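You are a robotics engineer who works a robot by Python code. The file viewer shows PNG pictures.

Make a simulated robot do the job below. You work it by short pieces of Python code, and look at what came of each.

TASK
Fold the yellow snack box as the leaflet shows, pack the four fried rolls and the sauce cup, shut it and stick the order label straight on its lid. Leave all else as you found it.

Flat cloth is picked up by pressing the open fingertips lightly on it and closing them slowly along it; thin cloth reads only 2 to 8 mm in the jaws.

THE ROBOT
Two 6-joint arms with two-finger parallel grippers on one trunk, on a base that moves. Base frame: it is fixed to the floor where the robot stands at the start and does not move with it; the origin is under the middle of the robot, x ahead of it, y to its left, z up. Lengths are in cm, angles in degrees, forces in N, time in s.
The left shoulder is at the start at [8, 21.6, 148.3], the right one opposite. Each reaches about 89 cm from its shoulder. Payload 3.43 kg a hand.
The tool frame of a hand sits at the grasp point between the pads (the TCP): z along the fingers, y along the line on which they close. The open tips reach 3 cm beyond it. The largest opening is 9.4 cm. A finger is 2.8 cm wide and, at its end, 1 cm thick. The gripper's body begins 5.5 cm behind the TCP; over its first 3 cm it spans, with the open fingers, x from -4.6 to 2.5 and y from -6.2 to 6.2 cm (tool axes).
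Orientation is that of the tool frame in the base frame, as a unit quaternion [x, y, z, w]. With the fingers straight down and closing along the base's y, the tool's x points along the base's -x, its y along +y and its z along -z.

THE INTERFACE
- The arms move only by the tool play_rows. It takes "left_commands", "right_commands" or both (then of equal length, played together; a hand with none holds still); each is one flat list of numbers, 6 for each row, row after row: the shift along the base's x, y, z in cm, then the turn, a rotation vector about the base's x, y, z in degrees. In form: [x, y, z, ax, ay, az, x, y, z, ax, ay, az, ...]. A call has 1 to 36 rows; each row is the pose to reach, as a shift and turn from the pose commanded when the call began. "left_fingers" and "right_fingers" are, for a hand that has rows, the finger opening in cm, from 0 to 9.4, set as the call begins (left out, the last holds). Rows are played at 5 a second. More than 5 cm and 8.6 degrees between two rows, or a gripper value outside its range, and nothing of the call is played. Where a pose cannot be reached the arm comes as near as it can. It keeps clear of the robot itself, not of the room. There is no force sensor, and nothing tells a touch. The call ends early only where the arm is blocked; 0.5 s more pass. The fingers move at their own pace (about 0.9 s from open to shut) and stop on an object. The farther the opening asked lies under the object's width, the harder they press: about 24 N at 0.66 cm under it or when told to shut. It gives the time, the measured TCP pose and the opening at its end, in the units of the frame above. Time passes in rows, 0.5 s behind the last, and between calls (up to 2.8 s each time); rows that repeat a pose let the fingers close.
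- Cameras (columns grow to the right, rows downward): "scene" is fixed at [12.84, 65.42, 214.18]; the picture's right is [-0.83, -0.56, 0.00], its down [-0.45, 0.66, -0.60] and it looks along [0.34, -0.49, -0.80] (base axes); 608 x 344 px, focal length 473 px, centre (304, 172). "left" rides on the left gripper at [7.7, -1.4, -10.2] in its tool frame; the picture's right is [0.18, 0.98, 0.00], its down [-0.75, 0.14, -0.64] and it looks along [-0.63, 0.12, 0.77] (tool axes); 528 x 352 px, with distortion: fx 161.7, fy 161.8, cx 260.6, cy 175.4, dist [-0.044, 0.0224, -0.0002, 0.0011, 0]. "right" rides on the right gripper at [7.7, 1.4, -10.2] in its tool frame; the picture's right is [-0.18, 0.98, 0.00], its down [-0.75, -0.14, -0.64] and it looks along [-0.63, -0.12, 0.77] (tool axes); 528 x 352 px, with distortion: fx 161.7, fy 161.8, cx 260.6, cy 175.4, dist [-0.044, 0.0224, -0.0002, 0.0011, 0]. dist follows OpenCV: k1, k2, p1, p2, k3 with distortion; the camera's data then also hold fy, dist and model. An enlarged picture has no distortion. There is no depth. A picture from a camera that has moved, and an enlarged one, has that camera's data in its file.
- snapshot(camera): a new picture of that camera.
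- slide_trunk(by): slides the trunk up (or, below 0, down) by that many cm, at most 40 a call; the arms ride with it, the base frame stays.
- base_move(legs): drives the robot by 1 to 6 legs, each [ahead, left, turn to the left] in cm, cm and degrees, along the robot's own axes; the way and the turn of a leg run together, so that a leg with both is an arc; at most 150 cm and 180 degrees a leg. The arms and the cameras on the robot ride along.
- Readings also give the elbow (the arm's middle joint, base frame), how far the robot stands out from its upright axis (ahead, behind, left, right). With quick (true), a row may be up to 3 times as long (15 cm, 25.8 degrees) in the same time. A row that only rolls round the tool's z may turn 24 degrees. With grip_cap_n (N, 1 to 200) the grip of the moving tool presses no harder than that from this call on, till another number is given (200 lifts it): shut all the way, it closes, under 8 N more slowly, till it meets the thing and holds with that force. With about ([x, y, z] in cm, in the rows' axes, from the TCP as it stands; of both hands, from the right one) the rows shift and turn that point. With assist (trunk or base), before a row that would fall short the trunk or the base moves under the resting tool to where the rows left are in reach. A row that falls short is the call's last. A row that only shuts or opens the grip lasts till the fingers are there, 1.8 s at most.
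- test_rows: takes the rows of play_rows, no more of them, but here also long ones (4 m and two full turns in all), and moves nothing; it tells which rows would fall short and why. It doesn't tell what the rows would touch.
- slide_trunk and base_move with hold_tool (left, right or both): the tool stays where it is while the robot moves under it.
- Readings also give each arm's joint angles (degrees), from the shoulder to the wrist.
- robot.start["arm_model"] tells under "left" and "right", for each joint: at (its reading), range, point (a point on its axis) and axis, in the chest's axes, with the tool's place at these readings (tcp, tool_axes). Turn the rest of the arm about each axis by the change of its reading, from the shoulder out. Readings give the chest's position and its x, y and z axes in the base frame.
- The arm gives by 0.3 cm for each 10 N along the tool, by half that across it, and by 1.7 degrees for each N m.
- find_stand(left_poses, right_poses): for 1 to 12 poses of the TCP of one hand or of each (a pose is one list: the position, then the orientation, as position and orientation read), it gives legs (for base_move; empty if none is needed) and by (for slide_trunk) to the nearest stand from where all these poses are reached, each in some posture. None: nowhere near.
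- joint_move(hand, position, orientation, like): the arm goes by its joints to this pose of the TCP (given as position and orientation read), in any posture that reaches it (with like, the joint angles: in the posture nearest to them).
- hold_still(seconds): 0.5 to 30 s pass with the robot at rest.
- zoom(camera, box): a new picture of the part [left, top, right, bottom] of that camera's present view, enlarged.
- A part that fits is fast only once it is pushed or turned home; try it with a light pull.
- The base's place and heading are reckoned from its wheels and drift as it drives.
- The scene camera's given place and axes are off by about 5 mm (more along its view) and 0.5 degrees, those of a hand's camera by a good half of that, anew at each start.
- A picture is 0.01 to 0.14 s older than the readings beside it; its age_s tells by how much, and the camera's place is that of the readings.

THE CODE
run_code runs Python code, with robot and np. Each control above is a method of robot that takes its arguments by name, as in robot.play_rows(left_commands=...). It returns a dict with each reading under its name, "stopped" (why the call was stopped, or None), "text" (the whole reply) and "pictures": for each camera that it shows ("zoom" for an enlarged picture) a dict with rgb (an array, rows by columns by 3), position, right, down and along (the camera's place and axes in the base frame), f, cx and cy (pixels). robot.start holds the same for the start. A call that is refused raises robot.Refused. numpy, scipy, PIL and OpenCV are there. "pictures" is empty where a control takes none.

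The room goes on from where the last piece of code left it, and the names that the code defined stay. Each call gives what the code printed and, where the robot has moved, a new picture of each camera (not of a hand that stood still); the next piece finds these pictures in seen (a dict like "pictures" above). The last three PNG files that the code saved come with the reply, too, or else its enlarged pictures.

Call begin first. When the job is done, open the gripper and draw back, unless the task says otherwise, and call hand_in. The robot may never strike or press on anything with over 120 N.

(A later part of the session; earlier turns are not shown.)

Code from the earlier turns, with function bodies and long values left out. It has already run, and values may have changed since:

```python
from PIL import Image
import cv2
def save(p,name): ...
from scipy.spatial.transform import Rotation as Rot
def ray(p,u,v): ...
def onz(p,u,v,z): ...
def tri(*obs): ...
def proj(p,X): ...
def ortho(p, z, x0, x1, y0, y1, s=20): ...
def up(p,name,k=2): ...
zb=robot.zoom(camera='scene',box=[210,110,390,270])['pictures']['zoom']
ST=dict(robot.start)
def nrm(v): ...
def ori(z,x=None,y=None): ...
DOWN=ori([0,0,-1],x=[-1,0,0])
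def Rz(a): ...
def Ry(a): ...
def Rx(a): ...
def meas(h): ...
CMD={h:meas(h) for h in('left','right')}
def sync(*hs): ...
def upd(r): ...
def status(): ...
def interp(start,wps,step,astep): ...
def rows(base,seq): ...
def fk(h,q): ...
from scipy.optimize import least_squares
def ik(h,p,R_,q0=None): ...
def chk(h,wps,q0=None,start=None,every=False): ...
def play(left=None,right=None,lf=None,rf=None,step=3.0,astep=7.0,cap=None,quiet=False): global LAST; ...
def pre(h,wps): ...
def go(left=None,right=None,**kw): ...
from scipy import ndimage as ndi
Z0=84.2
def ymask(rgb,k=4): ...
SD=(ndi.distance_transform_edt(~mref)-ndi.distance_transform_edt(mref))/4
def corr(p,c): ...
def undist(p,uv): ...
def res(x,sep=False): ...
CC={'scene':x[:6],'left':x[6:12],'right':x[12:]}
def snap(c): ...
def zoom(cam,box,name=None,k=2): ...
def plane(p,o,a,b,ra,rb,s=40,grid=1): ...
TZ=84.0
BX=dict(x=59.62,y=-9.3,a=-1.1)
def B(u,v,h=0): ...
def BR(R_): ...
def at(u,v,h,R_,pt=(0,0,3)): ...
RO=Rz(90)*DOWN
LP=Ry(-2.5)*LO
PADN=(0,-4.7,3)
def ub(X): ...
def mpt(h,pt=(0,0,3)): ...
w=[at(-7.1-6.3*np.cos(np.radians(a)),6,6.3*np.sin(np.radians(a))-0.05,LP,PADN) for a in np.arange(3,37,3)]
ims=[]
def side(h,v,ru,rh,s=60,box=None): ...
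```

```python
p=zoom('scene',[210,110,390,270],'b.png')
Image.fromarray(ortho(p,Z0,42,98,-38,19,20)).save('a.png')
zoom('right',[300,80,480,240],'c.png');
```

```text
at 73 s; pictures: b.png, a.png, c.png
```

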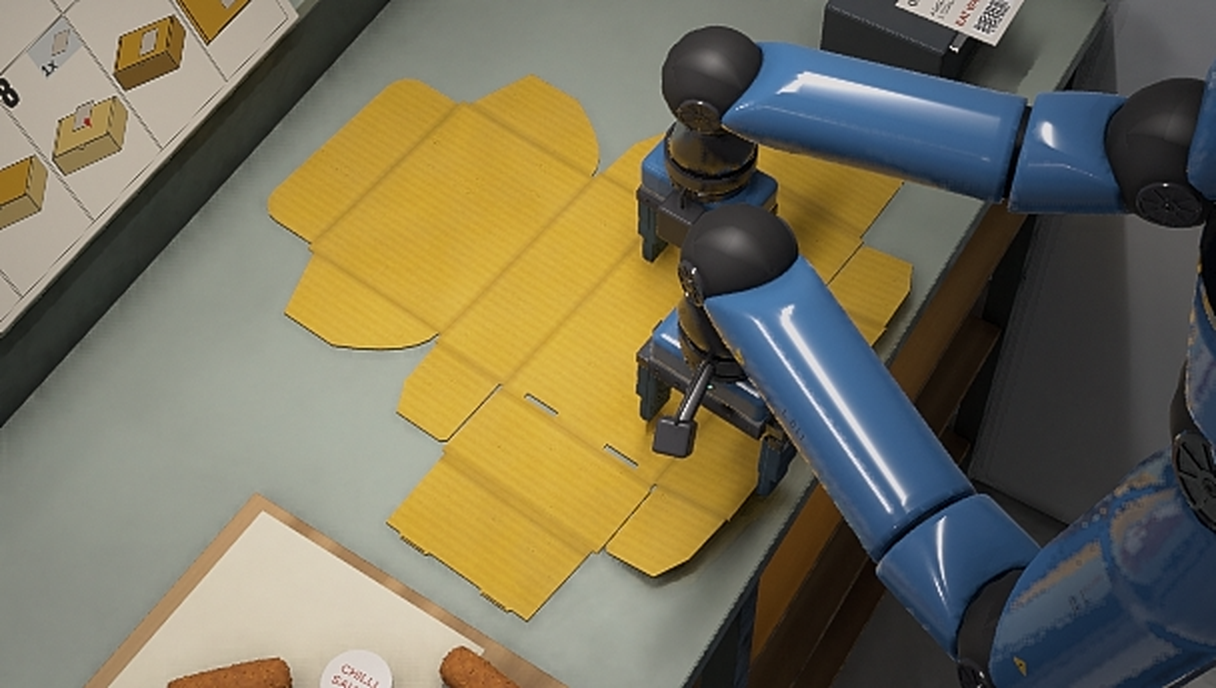

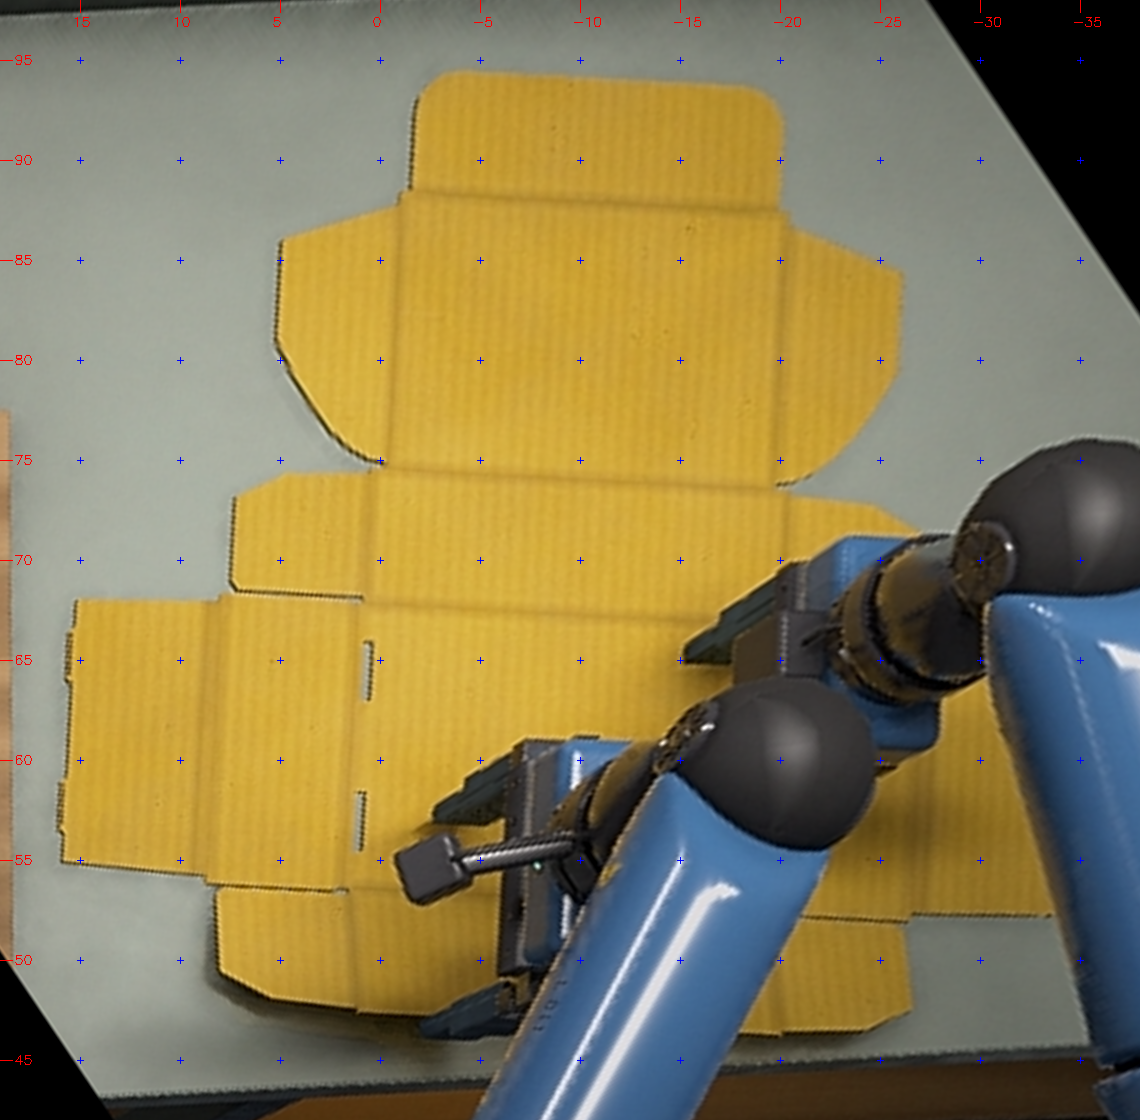

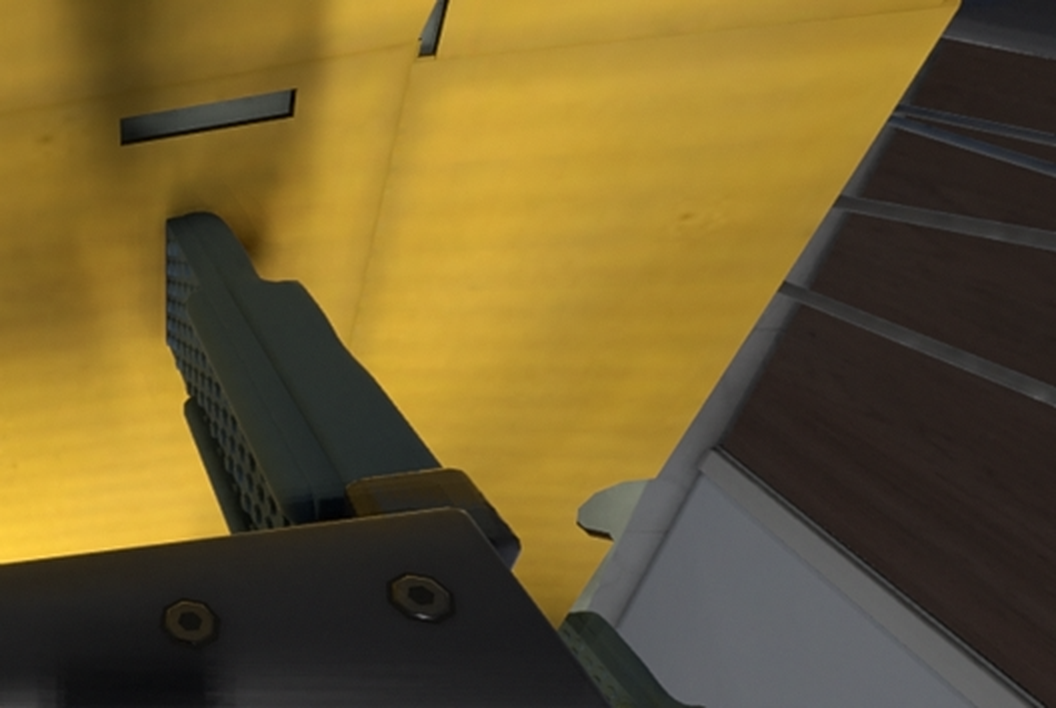

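```python
def arc(uc,hc,ars,sg=-1):
    return [(uc+sg*r*np.cos(np.radians(a)),hc+r*np.sin(np.radians(a))) for a,r in ars]
pts=arc(-6.35,0,[(18,6.6),(22,6.5),(26,6.45),(30,6.4),(35,6.35),(40,6.3),(45,6.2),(50,6.1),(56,5.9),(62,5.7),(70,5.5),(78,5.3),(86,5.2),(90,5.2)])
go(left=[at(u,6,h,LP,PADN) for u,h in pts]);print(mpt('left',PADN),mpt('right'))
p=zoom('scene',[240,140,380,260],'b.png')
```

```text
left [58.1  -3.37 92.55] err [ 0.15 -0.1   0.15] rot 0.1 w 9.41 q [-21.  17.   0.  83.  -1. -98. -70.]
right [ 60.82 -16.38  87.37] err [ 0.33 -0.06  0.57] rot 0.4 w 7.94 q [-16.  22.   0.  67.  -0. -89. -73.]
[-6.19  5.9   5.34] [ 1.34 -7.06  0.37]
at 76 s; pictures: scene, left, b.png
```

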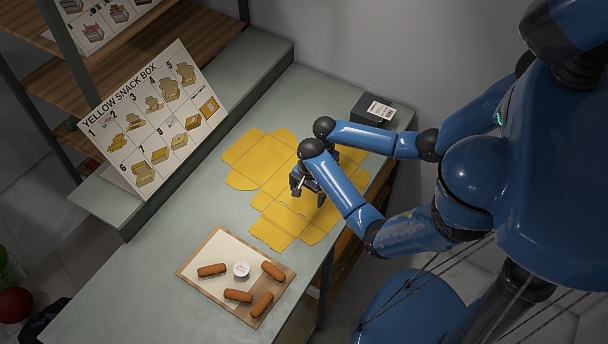

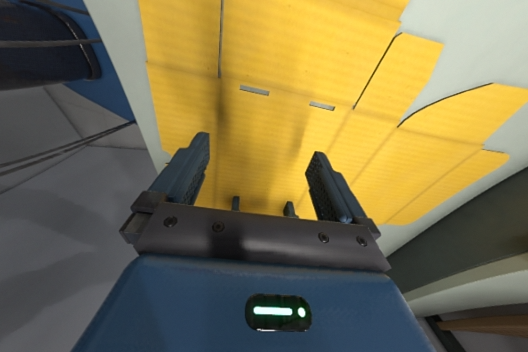

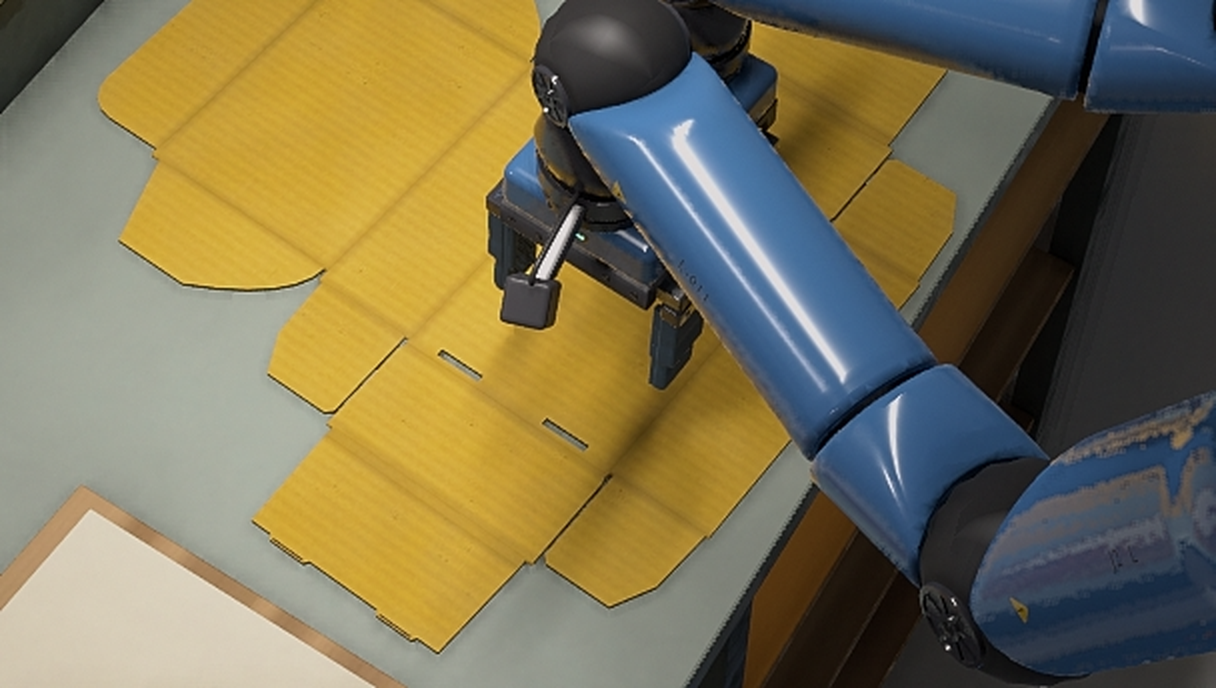

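```python
# flat outlines (u,v) ; hinge: (parent, point, axis)
PAN={'base':(None,None,None,[(-7.1,10.75),(7.1,10.75),(7.1,-10.75),(-7.1,-10.75)]),
 'F':('base',(-7.1,0),(0,1),[(-7.1,10.5),(-13.85,10.5),(-13.85,-10.5),(-7.1,-10.5)]),
 'K':('base',(7.1,0),(0,-1),[(7.1,10.5),(13.95,10.5),(13.95,-10.5),(7.1,-10.5)]),
 'lid':('K',(13.95,0),(0,-1),[(13.95,9.65),(27.85,9.65),(27.85,-9.65),(13.95,-9.65)]),
 'tuck':('lid',(27.85,0),(0,-1),[(27.85,9.25),(32.4,9.25),(33.5,8.7),(34,7.5),(34,-7.5),(33.5,-8.7),(32.4,-9.25),(27.85,-9.25)])}
for s,n in((1,'L'),(-1,'R')):
    m=lambda l:[(u,s*v) for u,v in l]
    PAN['f'+n]=('F',(0,s*10.5),(s,0),m([(-7.35,10.5),(-7.35,17.0),(-7.7,17.3),(-12.0,17.3),(-13.4,14.9),(-13.65,10.5)]))
    PAN['k'+n]=('K',(0,s*10.5),(s,0),m([(7.35,10.5),(7.35,17.0),(7.7,17.3),(12.0,17.3),(13.4,14.9),(13.65,10.5)]))
    PAN['o'+n]=('base',(0,s*10.75),(s,0),m([(-7.2,10.75),(-7.2,17.65),(7.2,17.65),(7.2,10.75)]))
    PAN['s'+n]=('o'+n,(0,s*17.65),(s,0),m([(-6.85,17.65),(-6.85,18.35),(6.85,18.35),(6.85,17.65)]))
    PAN['i'+n]=('s'+n,(0,s*18.35),(s,0),m([(-6.85,18.35),(-6.55,24.9),(6.55,24.9),(6.85,18.35)]))
    PAN['e'+n]=('lid',(0,s*9.65),(s,0),m([(14.15,9.65),(14.6,11.4),(16,13),(20.1,15.55),(25.1,15.55),(27.1,9.65)]))
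ANG={k:0.0 for k in PAN}
HH=0.1
def pp(name,u,v,ang=None,w=0.0):
    ang=ang or ANG
    X=np.array([u,v,HH+w],float)
    while name!='base':
        par,pt,ax,_=PAN[name];o=np.array([pt[0],pt[1],HH])
        X=o+Rot.from_rotvec(np.radians(ang[name])*np.array([ax[0],ax[1],0.])).apply(X-o);name=par
    return X
def wire(p,name,k=2,ang=None,only=None):
    im=np.ascontiguousarray(cv2.resize(np.asarray(p['rgb']).astype(np.uint8),None,fx=k,fy=k,interpolation=cv2.INTER_CUBIC))
    polys=[[pp(n,u,v,ang,0.1) for u,v in PAN[n][3]] for n in PAN if only is None or n in only]
    for su in(-1,1):
        for sv in(-1,1): polys.append([np.array([su*a,sv*b,0.2]) for a,b in[(2.3,9.9),(5.25,9.9),(5.25,10.35),(2.3,10.35)]])
    for P in polys:
        W=np.array([B(*x) for x in P]);W=np.concatenate([np.linspace(W[i],W[(i+1)%len(W)],12) for i in range(len(W))])
        c=(W-p['position'])@p['along'];ok=(c>0.35*np.linalg.norm(W-p['position'],axis=1))
        uv=(proj(p,W)+0.5)*k-0.5
        for i in range(len(W)-1):
            if ok[i] and ok[i+1]: cv2.line(im,tuple(np.round(uv[i]*8).astype(int)),tuple(np.round(uv[i+1]*8).astype(int)),(0,0,255),1,cv2.LINE_AA,3)
    Image.fromarray(im).save(name)
def fitflat(p):
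    # fit the box pose to the outline of the flat blank
    m,a=ymask(p['rgb']);dark=ndi.binary_dilation(ndi.binary_opening((a[...,2]>a[...,0]+8)|(a.max(2)<70),iterations=6),iterations=14)
    e=m&~ndi.binary_erosion(m)&~dark;v,u=np.nonzero(e);uv=(np.stack([u,v],1)[::10]+0.5)/4-0.5
    xy=undist(p,uv);d=xy[:,:1]*p['right']+xy[:,1:]*p['down']+p['along'];X=p['position']+d*((Z0-p['position'][2])/d[:,2:])
    s=corr(zb,CC['scene'])
    def f(x):
        Y=Rz(-1.1-x[2]).apply(X-[x[0],x[1],0])+[59.62,-9.3,0];w=(proj(s,Y)+0.5)*4-0.5
        return ndi.map_coordinates(SD,[w[:,1],w[:,0]],order=1,mode='nearest')*0.15
    x=np.array([BX['x'],BX['y'],BX['a']])
    for fs in(1,0.3,0.1): x=least_squares(f,x,loss='cauchy',f_scale=fs).x
    print('fit',x,np.median(np.abs(f(x))));BX.update(x=x[0],y=x[1],a=x[2])
p=zoom('scene',[210,110,390,270]);fitflat(p);wire(p,'a.png')
```

```text
fit [60.23 -9.41 -3.38] 0.03730647848804256
at 76 s; pictures: a.png
```

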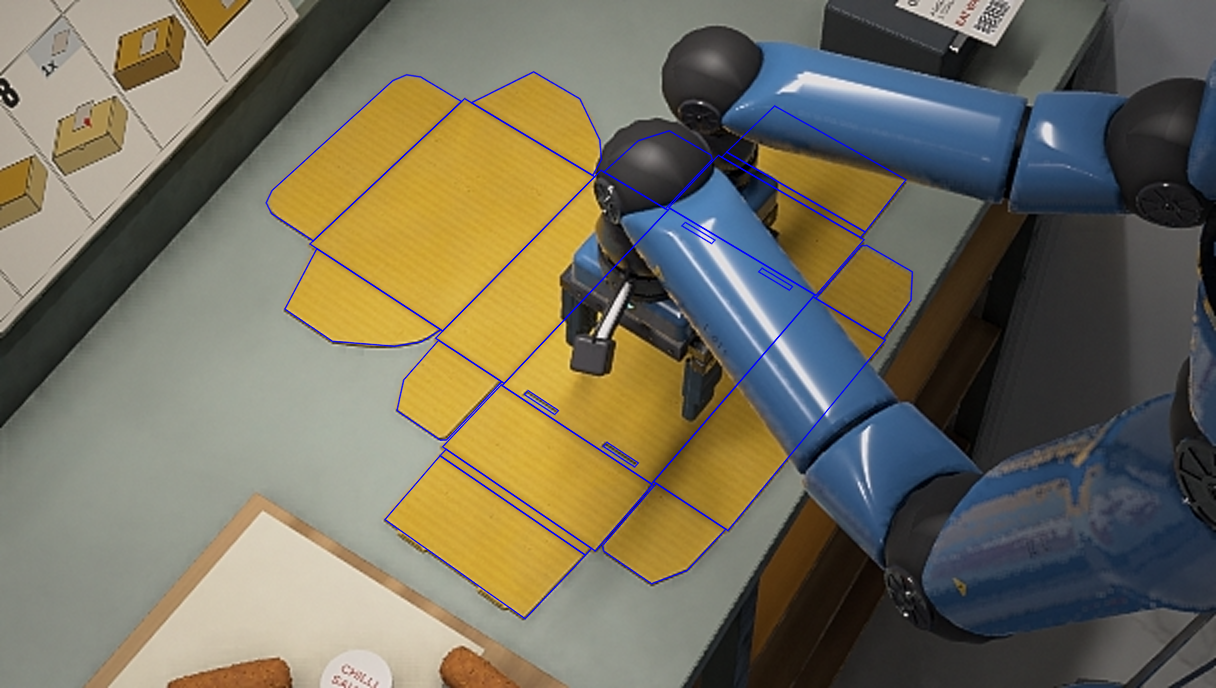

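```python
T45=Ry(-45)*DOWN
go(left=[([56,2,97],Rz(-60)*Ry(-10)*DOWN),([44,12,100],T45)],lf=0,quiet=True)
go(right=at(1.3,-6.8,1.5,RO),quiet=True)
go(right=at(2.3,-5,1.5,RO),rf=6,quiet=True)
go(right=at(2.3,-5,0.0,RO),step=0.7)
BX.update(x=54.2,y=-9.4,a=1.5)
go(right=at(2.3,-5,0.0,RO),step=0.6,astep=1)
p=zoom('scene',[230,115,410,275]);fitflat(p);wire(p,'a.png')
```

```text
left [ 44.01  12.02 100.27] err [0.01 0.02 0.27] rot 0.5 w 0.01 q [ -4. -32.   0. 134.  -4. -58.   5.]
right [ 62.32 -14.55  87.29] err [ 0.09 -0.01  0.29] rot 0.2 w 5.96 q [-18.  26.   0.  60.  -0. -87. -69.]
left [ 44.07  12.11 100.21] err [0.07 0.11 0.21] rot 0.5 w 0.01 q [ -4. -32.   0. 134.  -4. -58.   5.]
right [ 57.   -14.41  87.31] err [ 0.37 -0.07  0.31] rot 0.2 w 5.93 q [-20.  16.   0.  76.   0. -92. -72.]
fit [58.4  -9.36 -3.89] 0.02888607686058793
at 85 s; pictures: scene, right, left, a.png
```

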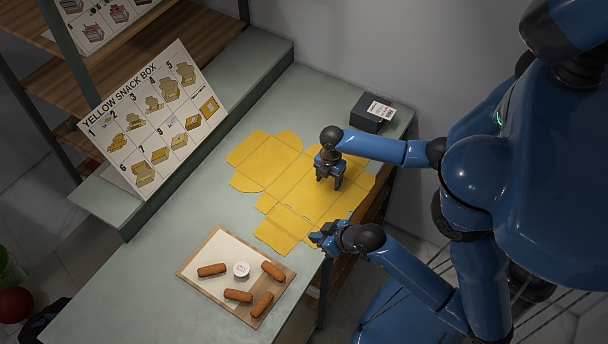

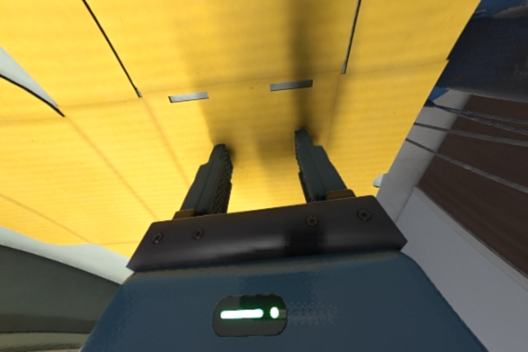

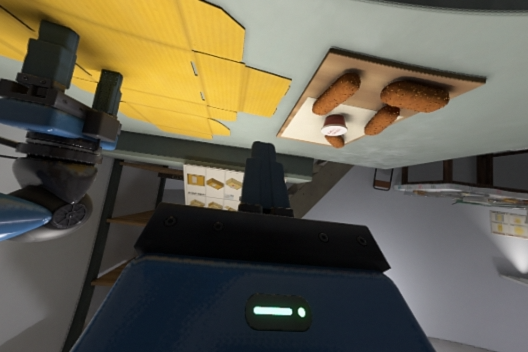

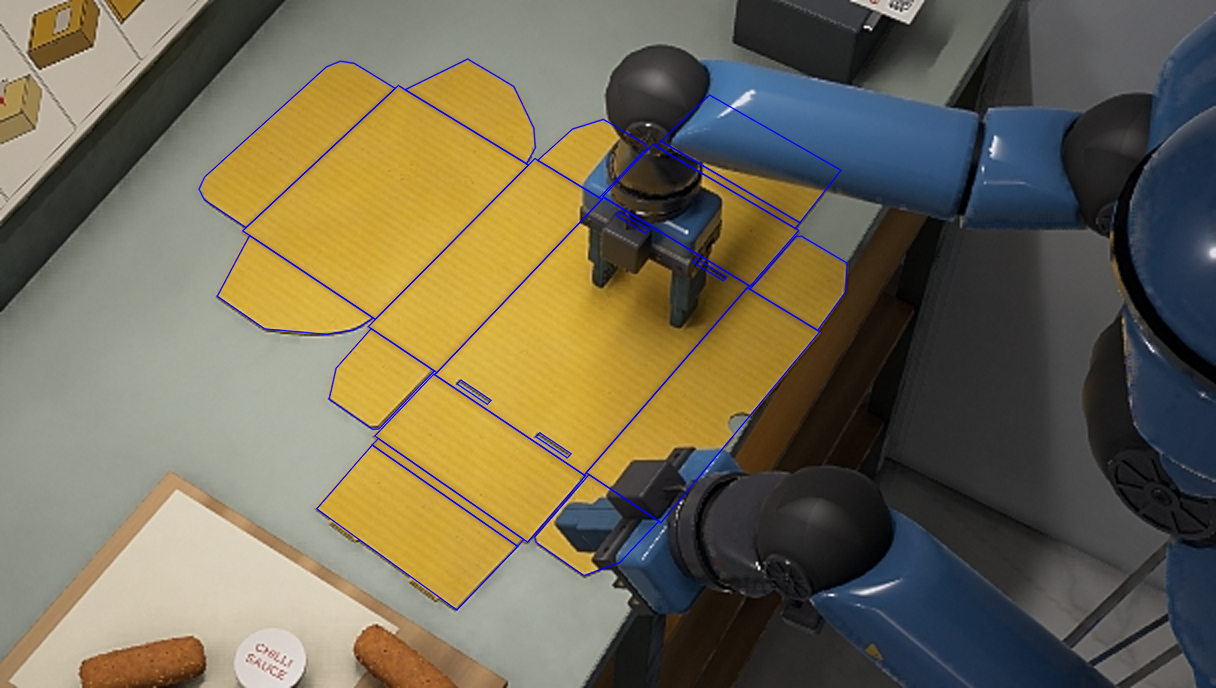

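```python
p_,R_=CMD['right']
go(right=[(p_+[0,0,4],R_),at(9,-21.5,4,DOWN)],left=[([56,12,96],Ry(-15)*DOWN),at(9,21.5,4,DOWN)],quiet=True)
go(rf=0,quiet=True)
go(right=at(9,-21.5,-0.05,DOWN),left=at(9,21.5,-0.05,DOWN),step=1)
BX.update(x=54.2,y=-9.4,a=1.5)
go(right=at(8.1,-21.5,-0.05,DOWN),left=at(8.1,21.5,-0.05,DOWN),step=0.7)
p=zoom('scene',[230,115,410,275]);fitflat(p);wire(p,'a.png')
```

```text
left [68.78 11.53 87.13] err [-0.06  0.05  0.18] rot 0.1 w 0.01 q [ -2.  36.   0.  44.   0. -80.  -2.]
right [ 66.15 -31.47  86.99] err [ 0.23 -0.05  0.04] rot 0.2 w 0.0 q [  2.  29.   0.  55.  -0. -84.   2.]
left [61.71 12.45 87.19] err [-0.02  0.15  0.24] rot 0.3 w 0.01 q [ -1.  20.   0.  70.   0. -90.   3.]
right [ 62.98 -30.68  86.98] err [0.12 0.   0.03] rot 0.3 w 0.0 q [  1.  22.   0.  66.  -0. -88.  -3.]
fit [54.25 -9.51  1.19] 0.025809131359724746
at 94 s; pictures: scene, right, left, a.png
```

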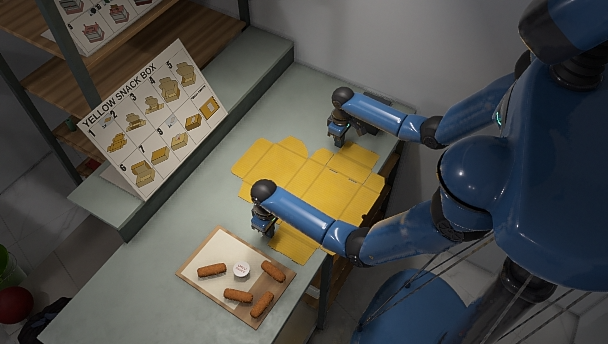

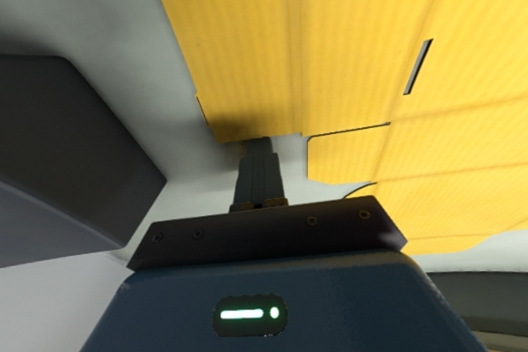

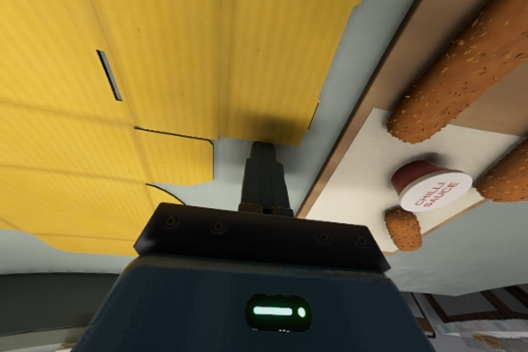

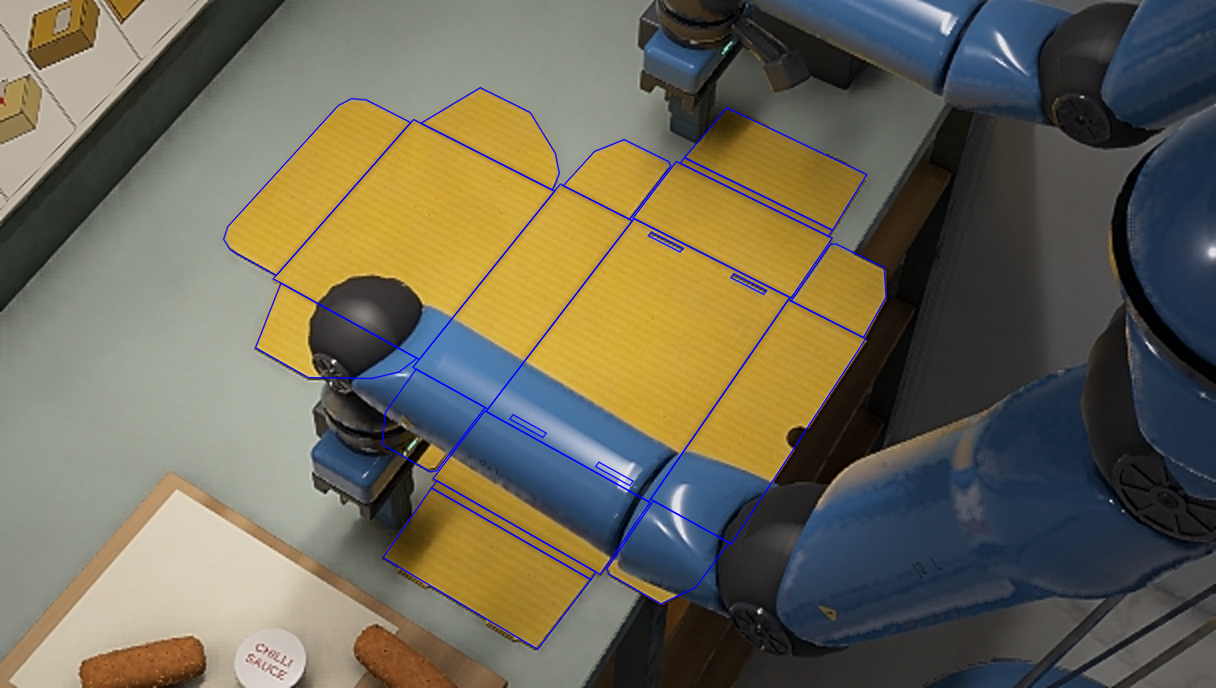

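```python
UC=(-1.4,0.9,3)
PL=Rz(-25)*T45
go(right=[at(9,-21.5,4,DOWN),at(2.3,-5,3,RO)],left=[at(9,21.5,6,DOWN),at(-8,18,8,Rz(-10)*Ry(-30)*DOWN),at(-17,10,4,PL,UC)],quiet=True)
go(rf=6,quiet=True)
go(right=at(2.3,-5,-0.15,RO),step=1,quiet=True)
go(left=[at(-17,4,-2.5,PL,UC),at(-12,4,-2.5,PL,UC)],step=2)
print(LAST['text'])
```

```text
NOTE ["left hand out of reach, approached as far as the arm can: row 5 (row 5: the arm would meet the robot's body; short by 0.7 cm and 0.0 degrees)"]
STOPPED None
left [33.93 -5.11 83.43] err [0. 0. 0.] rot 0.0 w 0.01 q [-62. -30.   0. 102. -41. -42.  62.]
right [ 56.88 -14.42  87.4 ] err [0.22 0.04 0.55] rot 0.3 w 5.99 q [-20.  16.   0.  75.  -0. -92. -72.]
Traceback (most recent call last):
  File "code25", line 7, in <module>
    go(left=[at(-17,4,-2.5,PL,UC),at(-12,4,-2.5,PL,UC)],step=2)
    ~~^^^^^^^^^^^^^^^^^^^^^^^^^^^^^^^^^^^^^^^^^^^^^^^^^^^^^^^^^
  File "code11", line 17, in go
    return play(left=left,right=right,**kw)
  File "code8", line 25, in play
    print('STOPPED',r['stopped']);sync(*seq.keys());status();raise RuntimeError('stopped')
                                                             ^^^^^^^^^^^^^^^^^^^^^^^^^^^^^
RuntimeError: stopped
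at 102 s; pictures: scene, right, left
```

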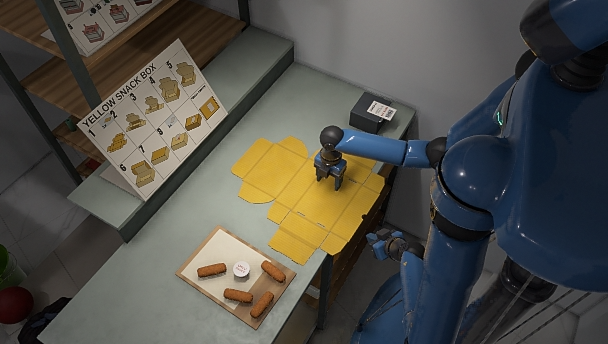

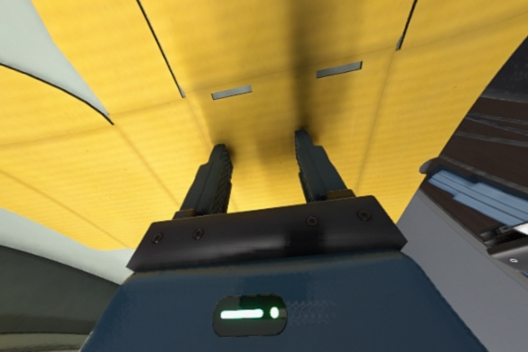

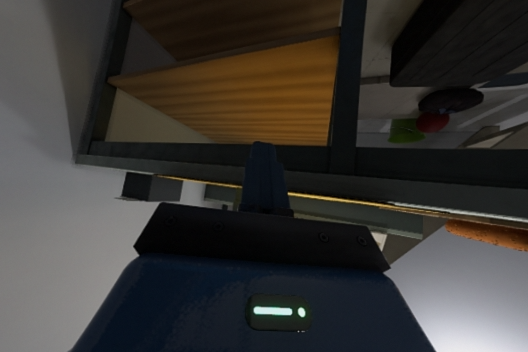

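```python
print(mpt('left',UC))
go(left=[at(-15.5,4.5,-2,PL,UC),at(-12.2,4,-2,PL,UC)],step=1.5)
pts=[(-12.2,0)]+arc(-7.2,0,[(10,5.1),(20,5.1),(30,5.1),(45,5.1),(60,5.1),(75,5.1),(90,5.1)])
go(left=[at(u,4,h,PL,UC) for u,h in pts],step=1.5)
ANG['F']=90
p=zoom('scene',[250,140,400,270]);wire(p,'a.png');wire(snap('right'),'b.png')
```

```text
[-17.03   4.31  -1.71]
left [38.8  -5.06 82.97] err [ 0.04  0.27 -0.16] rot 0.3 w 0.01 q [-48. -26.   0.  99. -30. -35.  42.]
right [ 56.9  -14.41  87.4 ] err [0.24 0.05 0.55] rot 0.3 w 5.99 q [-20.  16.   0.  75.  -0. -92. -72.]
left [43.87 -4.94 90.14] err [ 0.11  0.29 -0.09] rot 0.3 w 0.01 q [-37. -23.   0. 111. -13. -45.  19.]
right [ 57.17 -14.31  87.26] err [0.51 0.15 0.41] rot 0.3 w 5.9 q [-20.  16.   0.  75.  -0. -92. -72.]
at 106 s; pictures: scene, left, a.png, b.png
```

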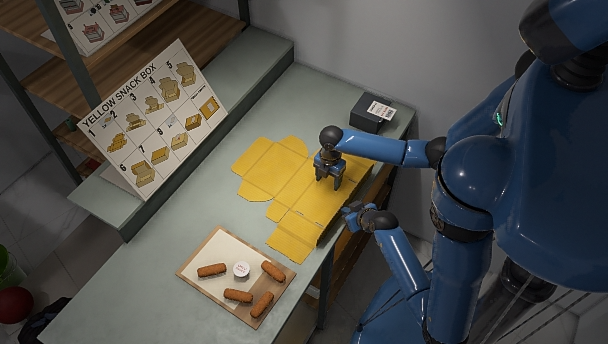

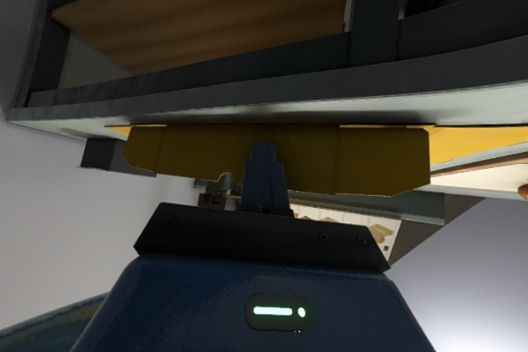

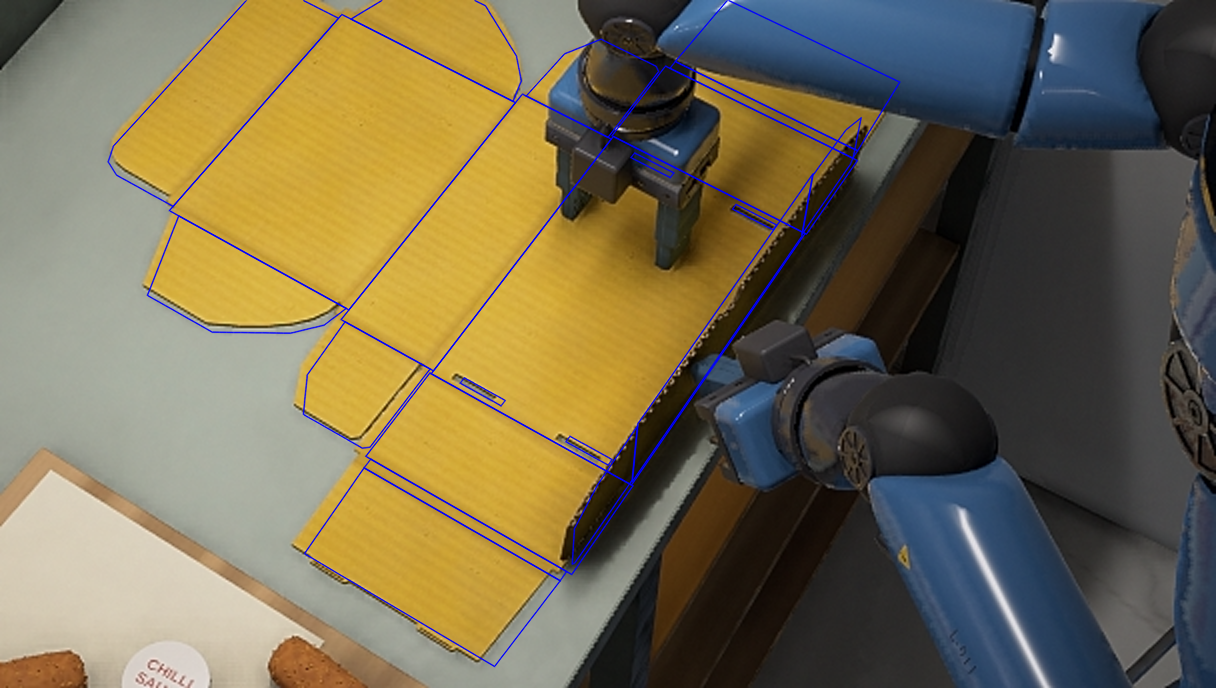

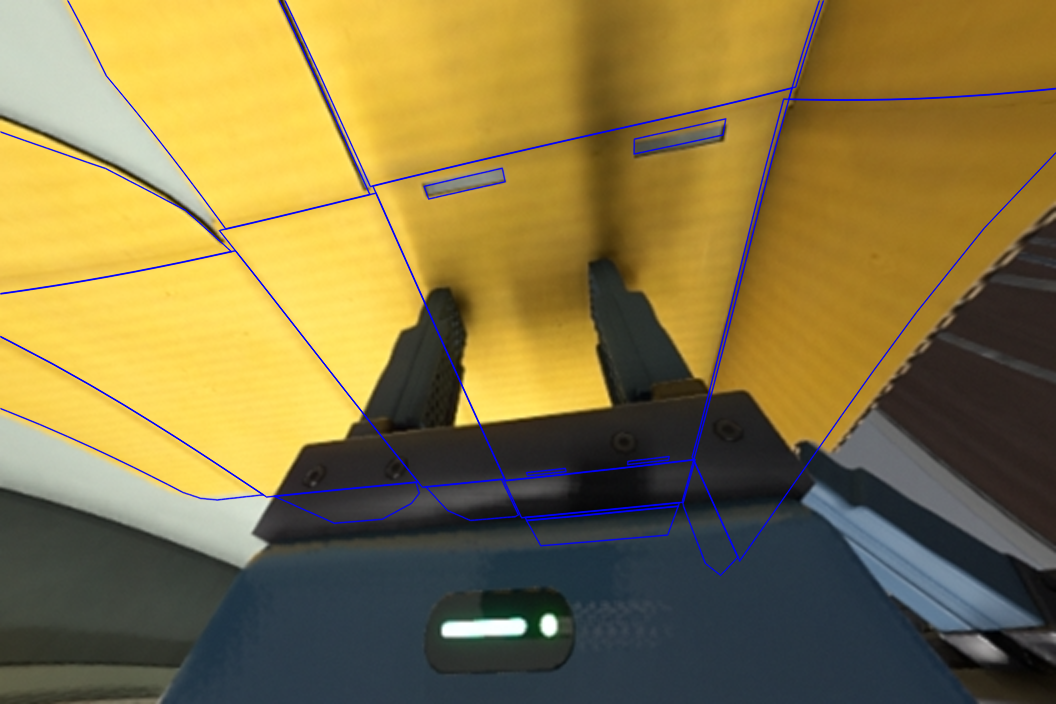

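```python
go(left=at(-14.5,5,5.5,PL,UC),step=1)
def fitpts(obs,free,k=2):
    def setx(x):
        for n,val in zip(free,x): (BX if n in BX else ANG)[n]=float(val)
    def f(x):
        setx(x);return np.concatenate([(proj(p,B(*pp(n,u,v,None,0.1)))[0]+0.5)*k-0.5-np.array(px) for p,n,(u,v),px in obs])
    s=least_squares(f,[(BX if n in BX else ANG)[n] for n in free]);setx(s.x)
    print({n:round(float(v),2) for n,v in zip(free,s.x)},'res',np.round(s.fun,0))
p=zoom('scene',[250,140,400,270]);wire(p,'a.png');pr=snap('right');wire(pr,'b.png')
```

```text
left [36.48 -4.22 90.38] err [ 0.04  0.16 -0.25] rot 0.2 w 0.01 q [-52. -32.   0. 117. -27. -46.  40.]
right [ 57.17 -14.31  87.26] err [0.51 0.15 0.41] rot 0.1 w 5.91 q [-20.  16.   0.  75.  -0. -92. -72.]
at 108 s; pictures: scene, left, a.png, b.png
```

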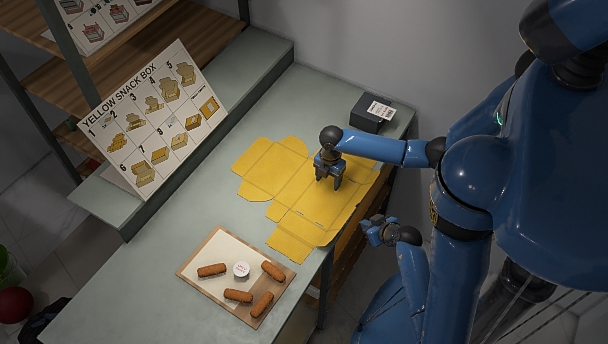

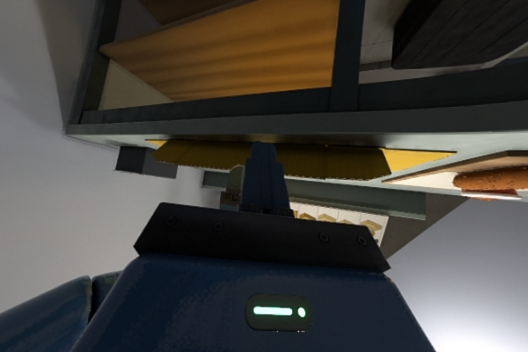

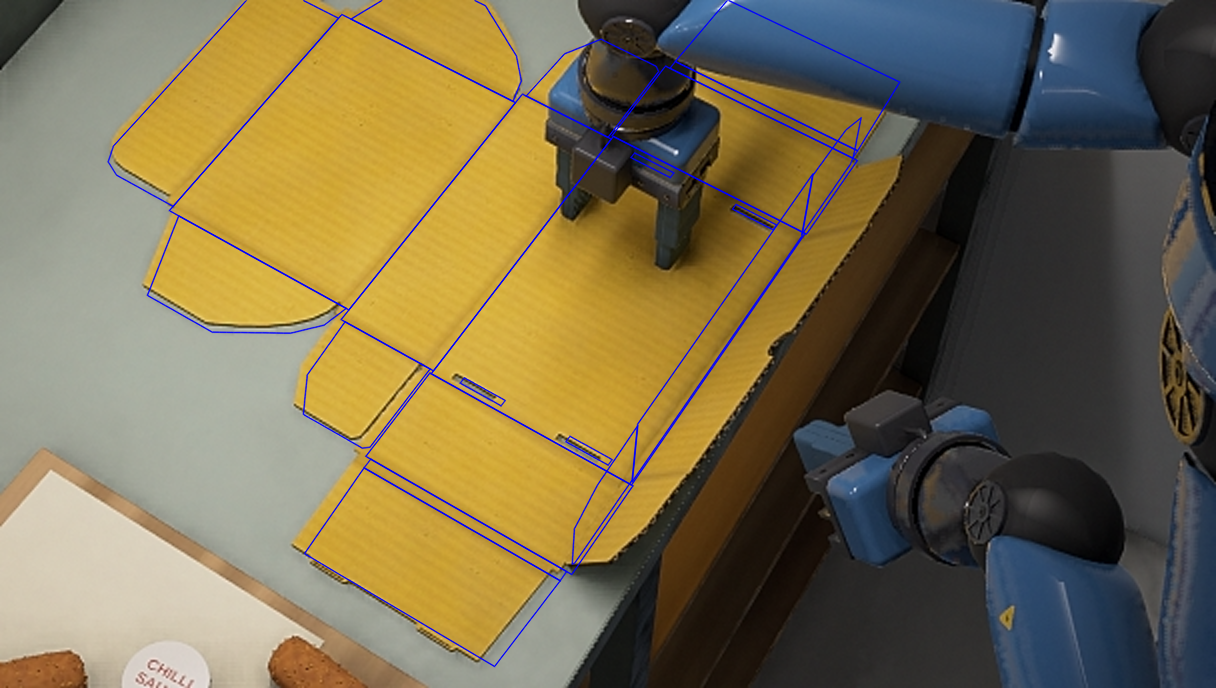

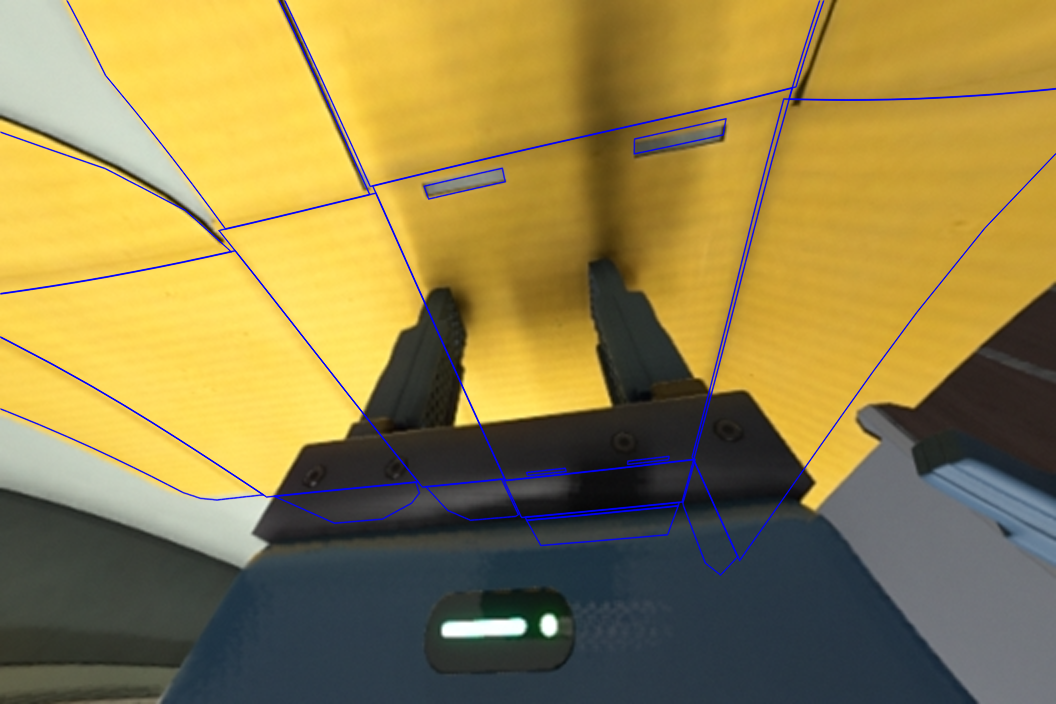

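```python
ANG['F']=45
fitpts([(p,'iL',(6.55,24.9),(293,545)),(p,'iL',(-6.55,24.9),(480,658)),(p,'eL',(25.1,15.55),(143,284)),(p,'base',(3.78,10.12),(474,386)),(p,'base',(-3.78,10.12),(578,447)),(p,'base',(-3.78,-10.12),(752,216)),
 (p,'F',(-13.85,10.5),(676,491)),(p,'fR',(-12,-17.3),(901,156)),(p,'fL',(-12,17.3),(609,562))],['x','y','a','F'])
wire(p,'a.png')
```

```text
{'x': 54.6, 'y': -9.31, 'a': -0.38, 'F': 48.22} res [ -4.  -0.  -5.   4.  -1.  -0.  -1.   1.  -1.   2.  -1.   3.  14. -14.   2.   1.  -3.   4.]
at 108 s; pictures: a.png
```

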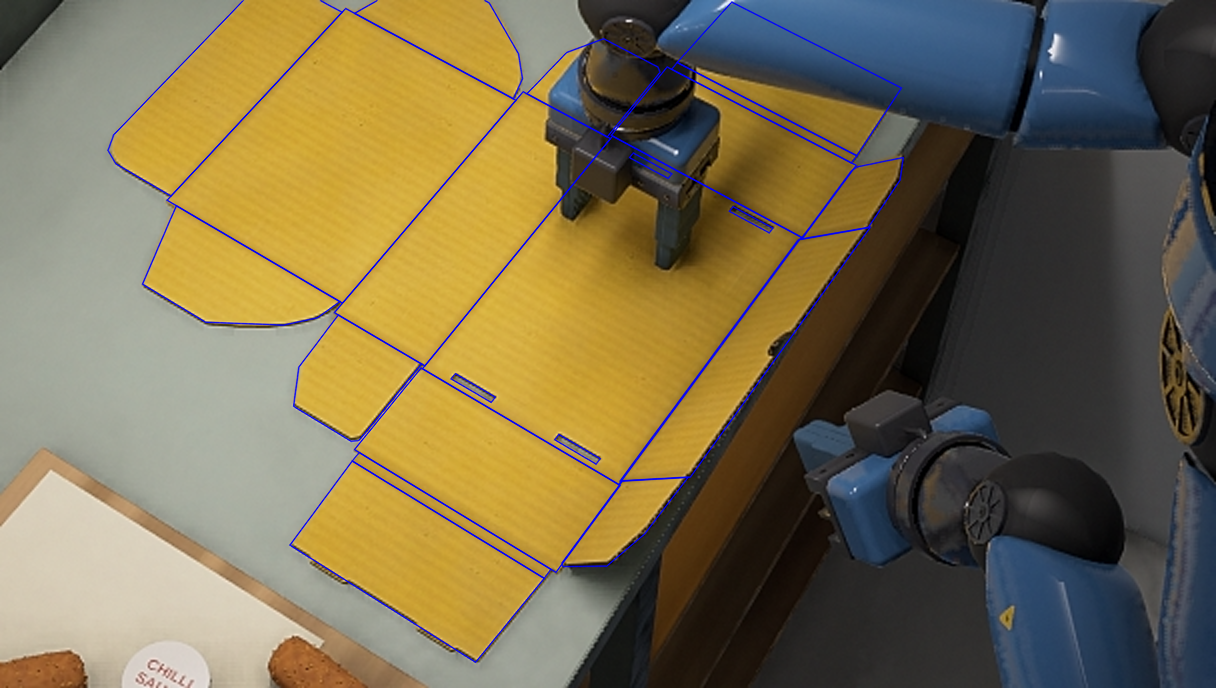

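```python
p_,R_=CMD['right'];play(right=(p_+[0,0,-0.2],R_),quiet=True)
PL=Rz(-18)*T45
pts=arc(-7.2,0.1,[(40,5.8),(60,5.6),(75,5.6),(90,5.6),(105,5.7),(118,5.8),(130,5.8)])
go(left=[at(-14,0,4.5,PL,UC)]+[at(u,-2.5,h,PL,UC) for u,h in pts],step=1.5)
print(mpt('left',UC))
ANG['F']=130;pr1=snap('right');wire(pr1,'a.png')
go(left=[at(-8,-2.5,6.5,PL,UC),at(-13,2,7,PL,UC)],step=1.5)
ANG['F']=90
p=zoom('scene',[250,140,400,270]);wire(p,'b.png');pr=snap('right');wire(pr,'c.png')
```

```text
left [ 47.62 -11.52  89.57] err [-0.26  0.14 -0.1 ] rot 0.2 w 0.01 q [-46. -11.   0. 100. -25. -51.  36.]
right [ 57.16 -14.31  87.26] err [0.5  0.15 0.61] rot 0.3 w 5.91 q [-20.  17.   0.  75.  -0. -92. -72.]
[-3.73 -2.37  4.44]
left [38.62 -6.95 92.  ] err [ 0.24  0.15 -0.13] rot 0.3 w 0.01 q [-56. -26.   0. 116. -32. -56.  48.]
right [ 57.17 -14.31  87.26] err [0.51 0.15 0.61] rot 0.3 w 5.91 q [-20.  17.   0.  75.  -0. -92. -72.]
at 115 s; pictures: scene, left, a.png, b.png, c.png
```

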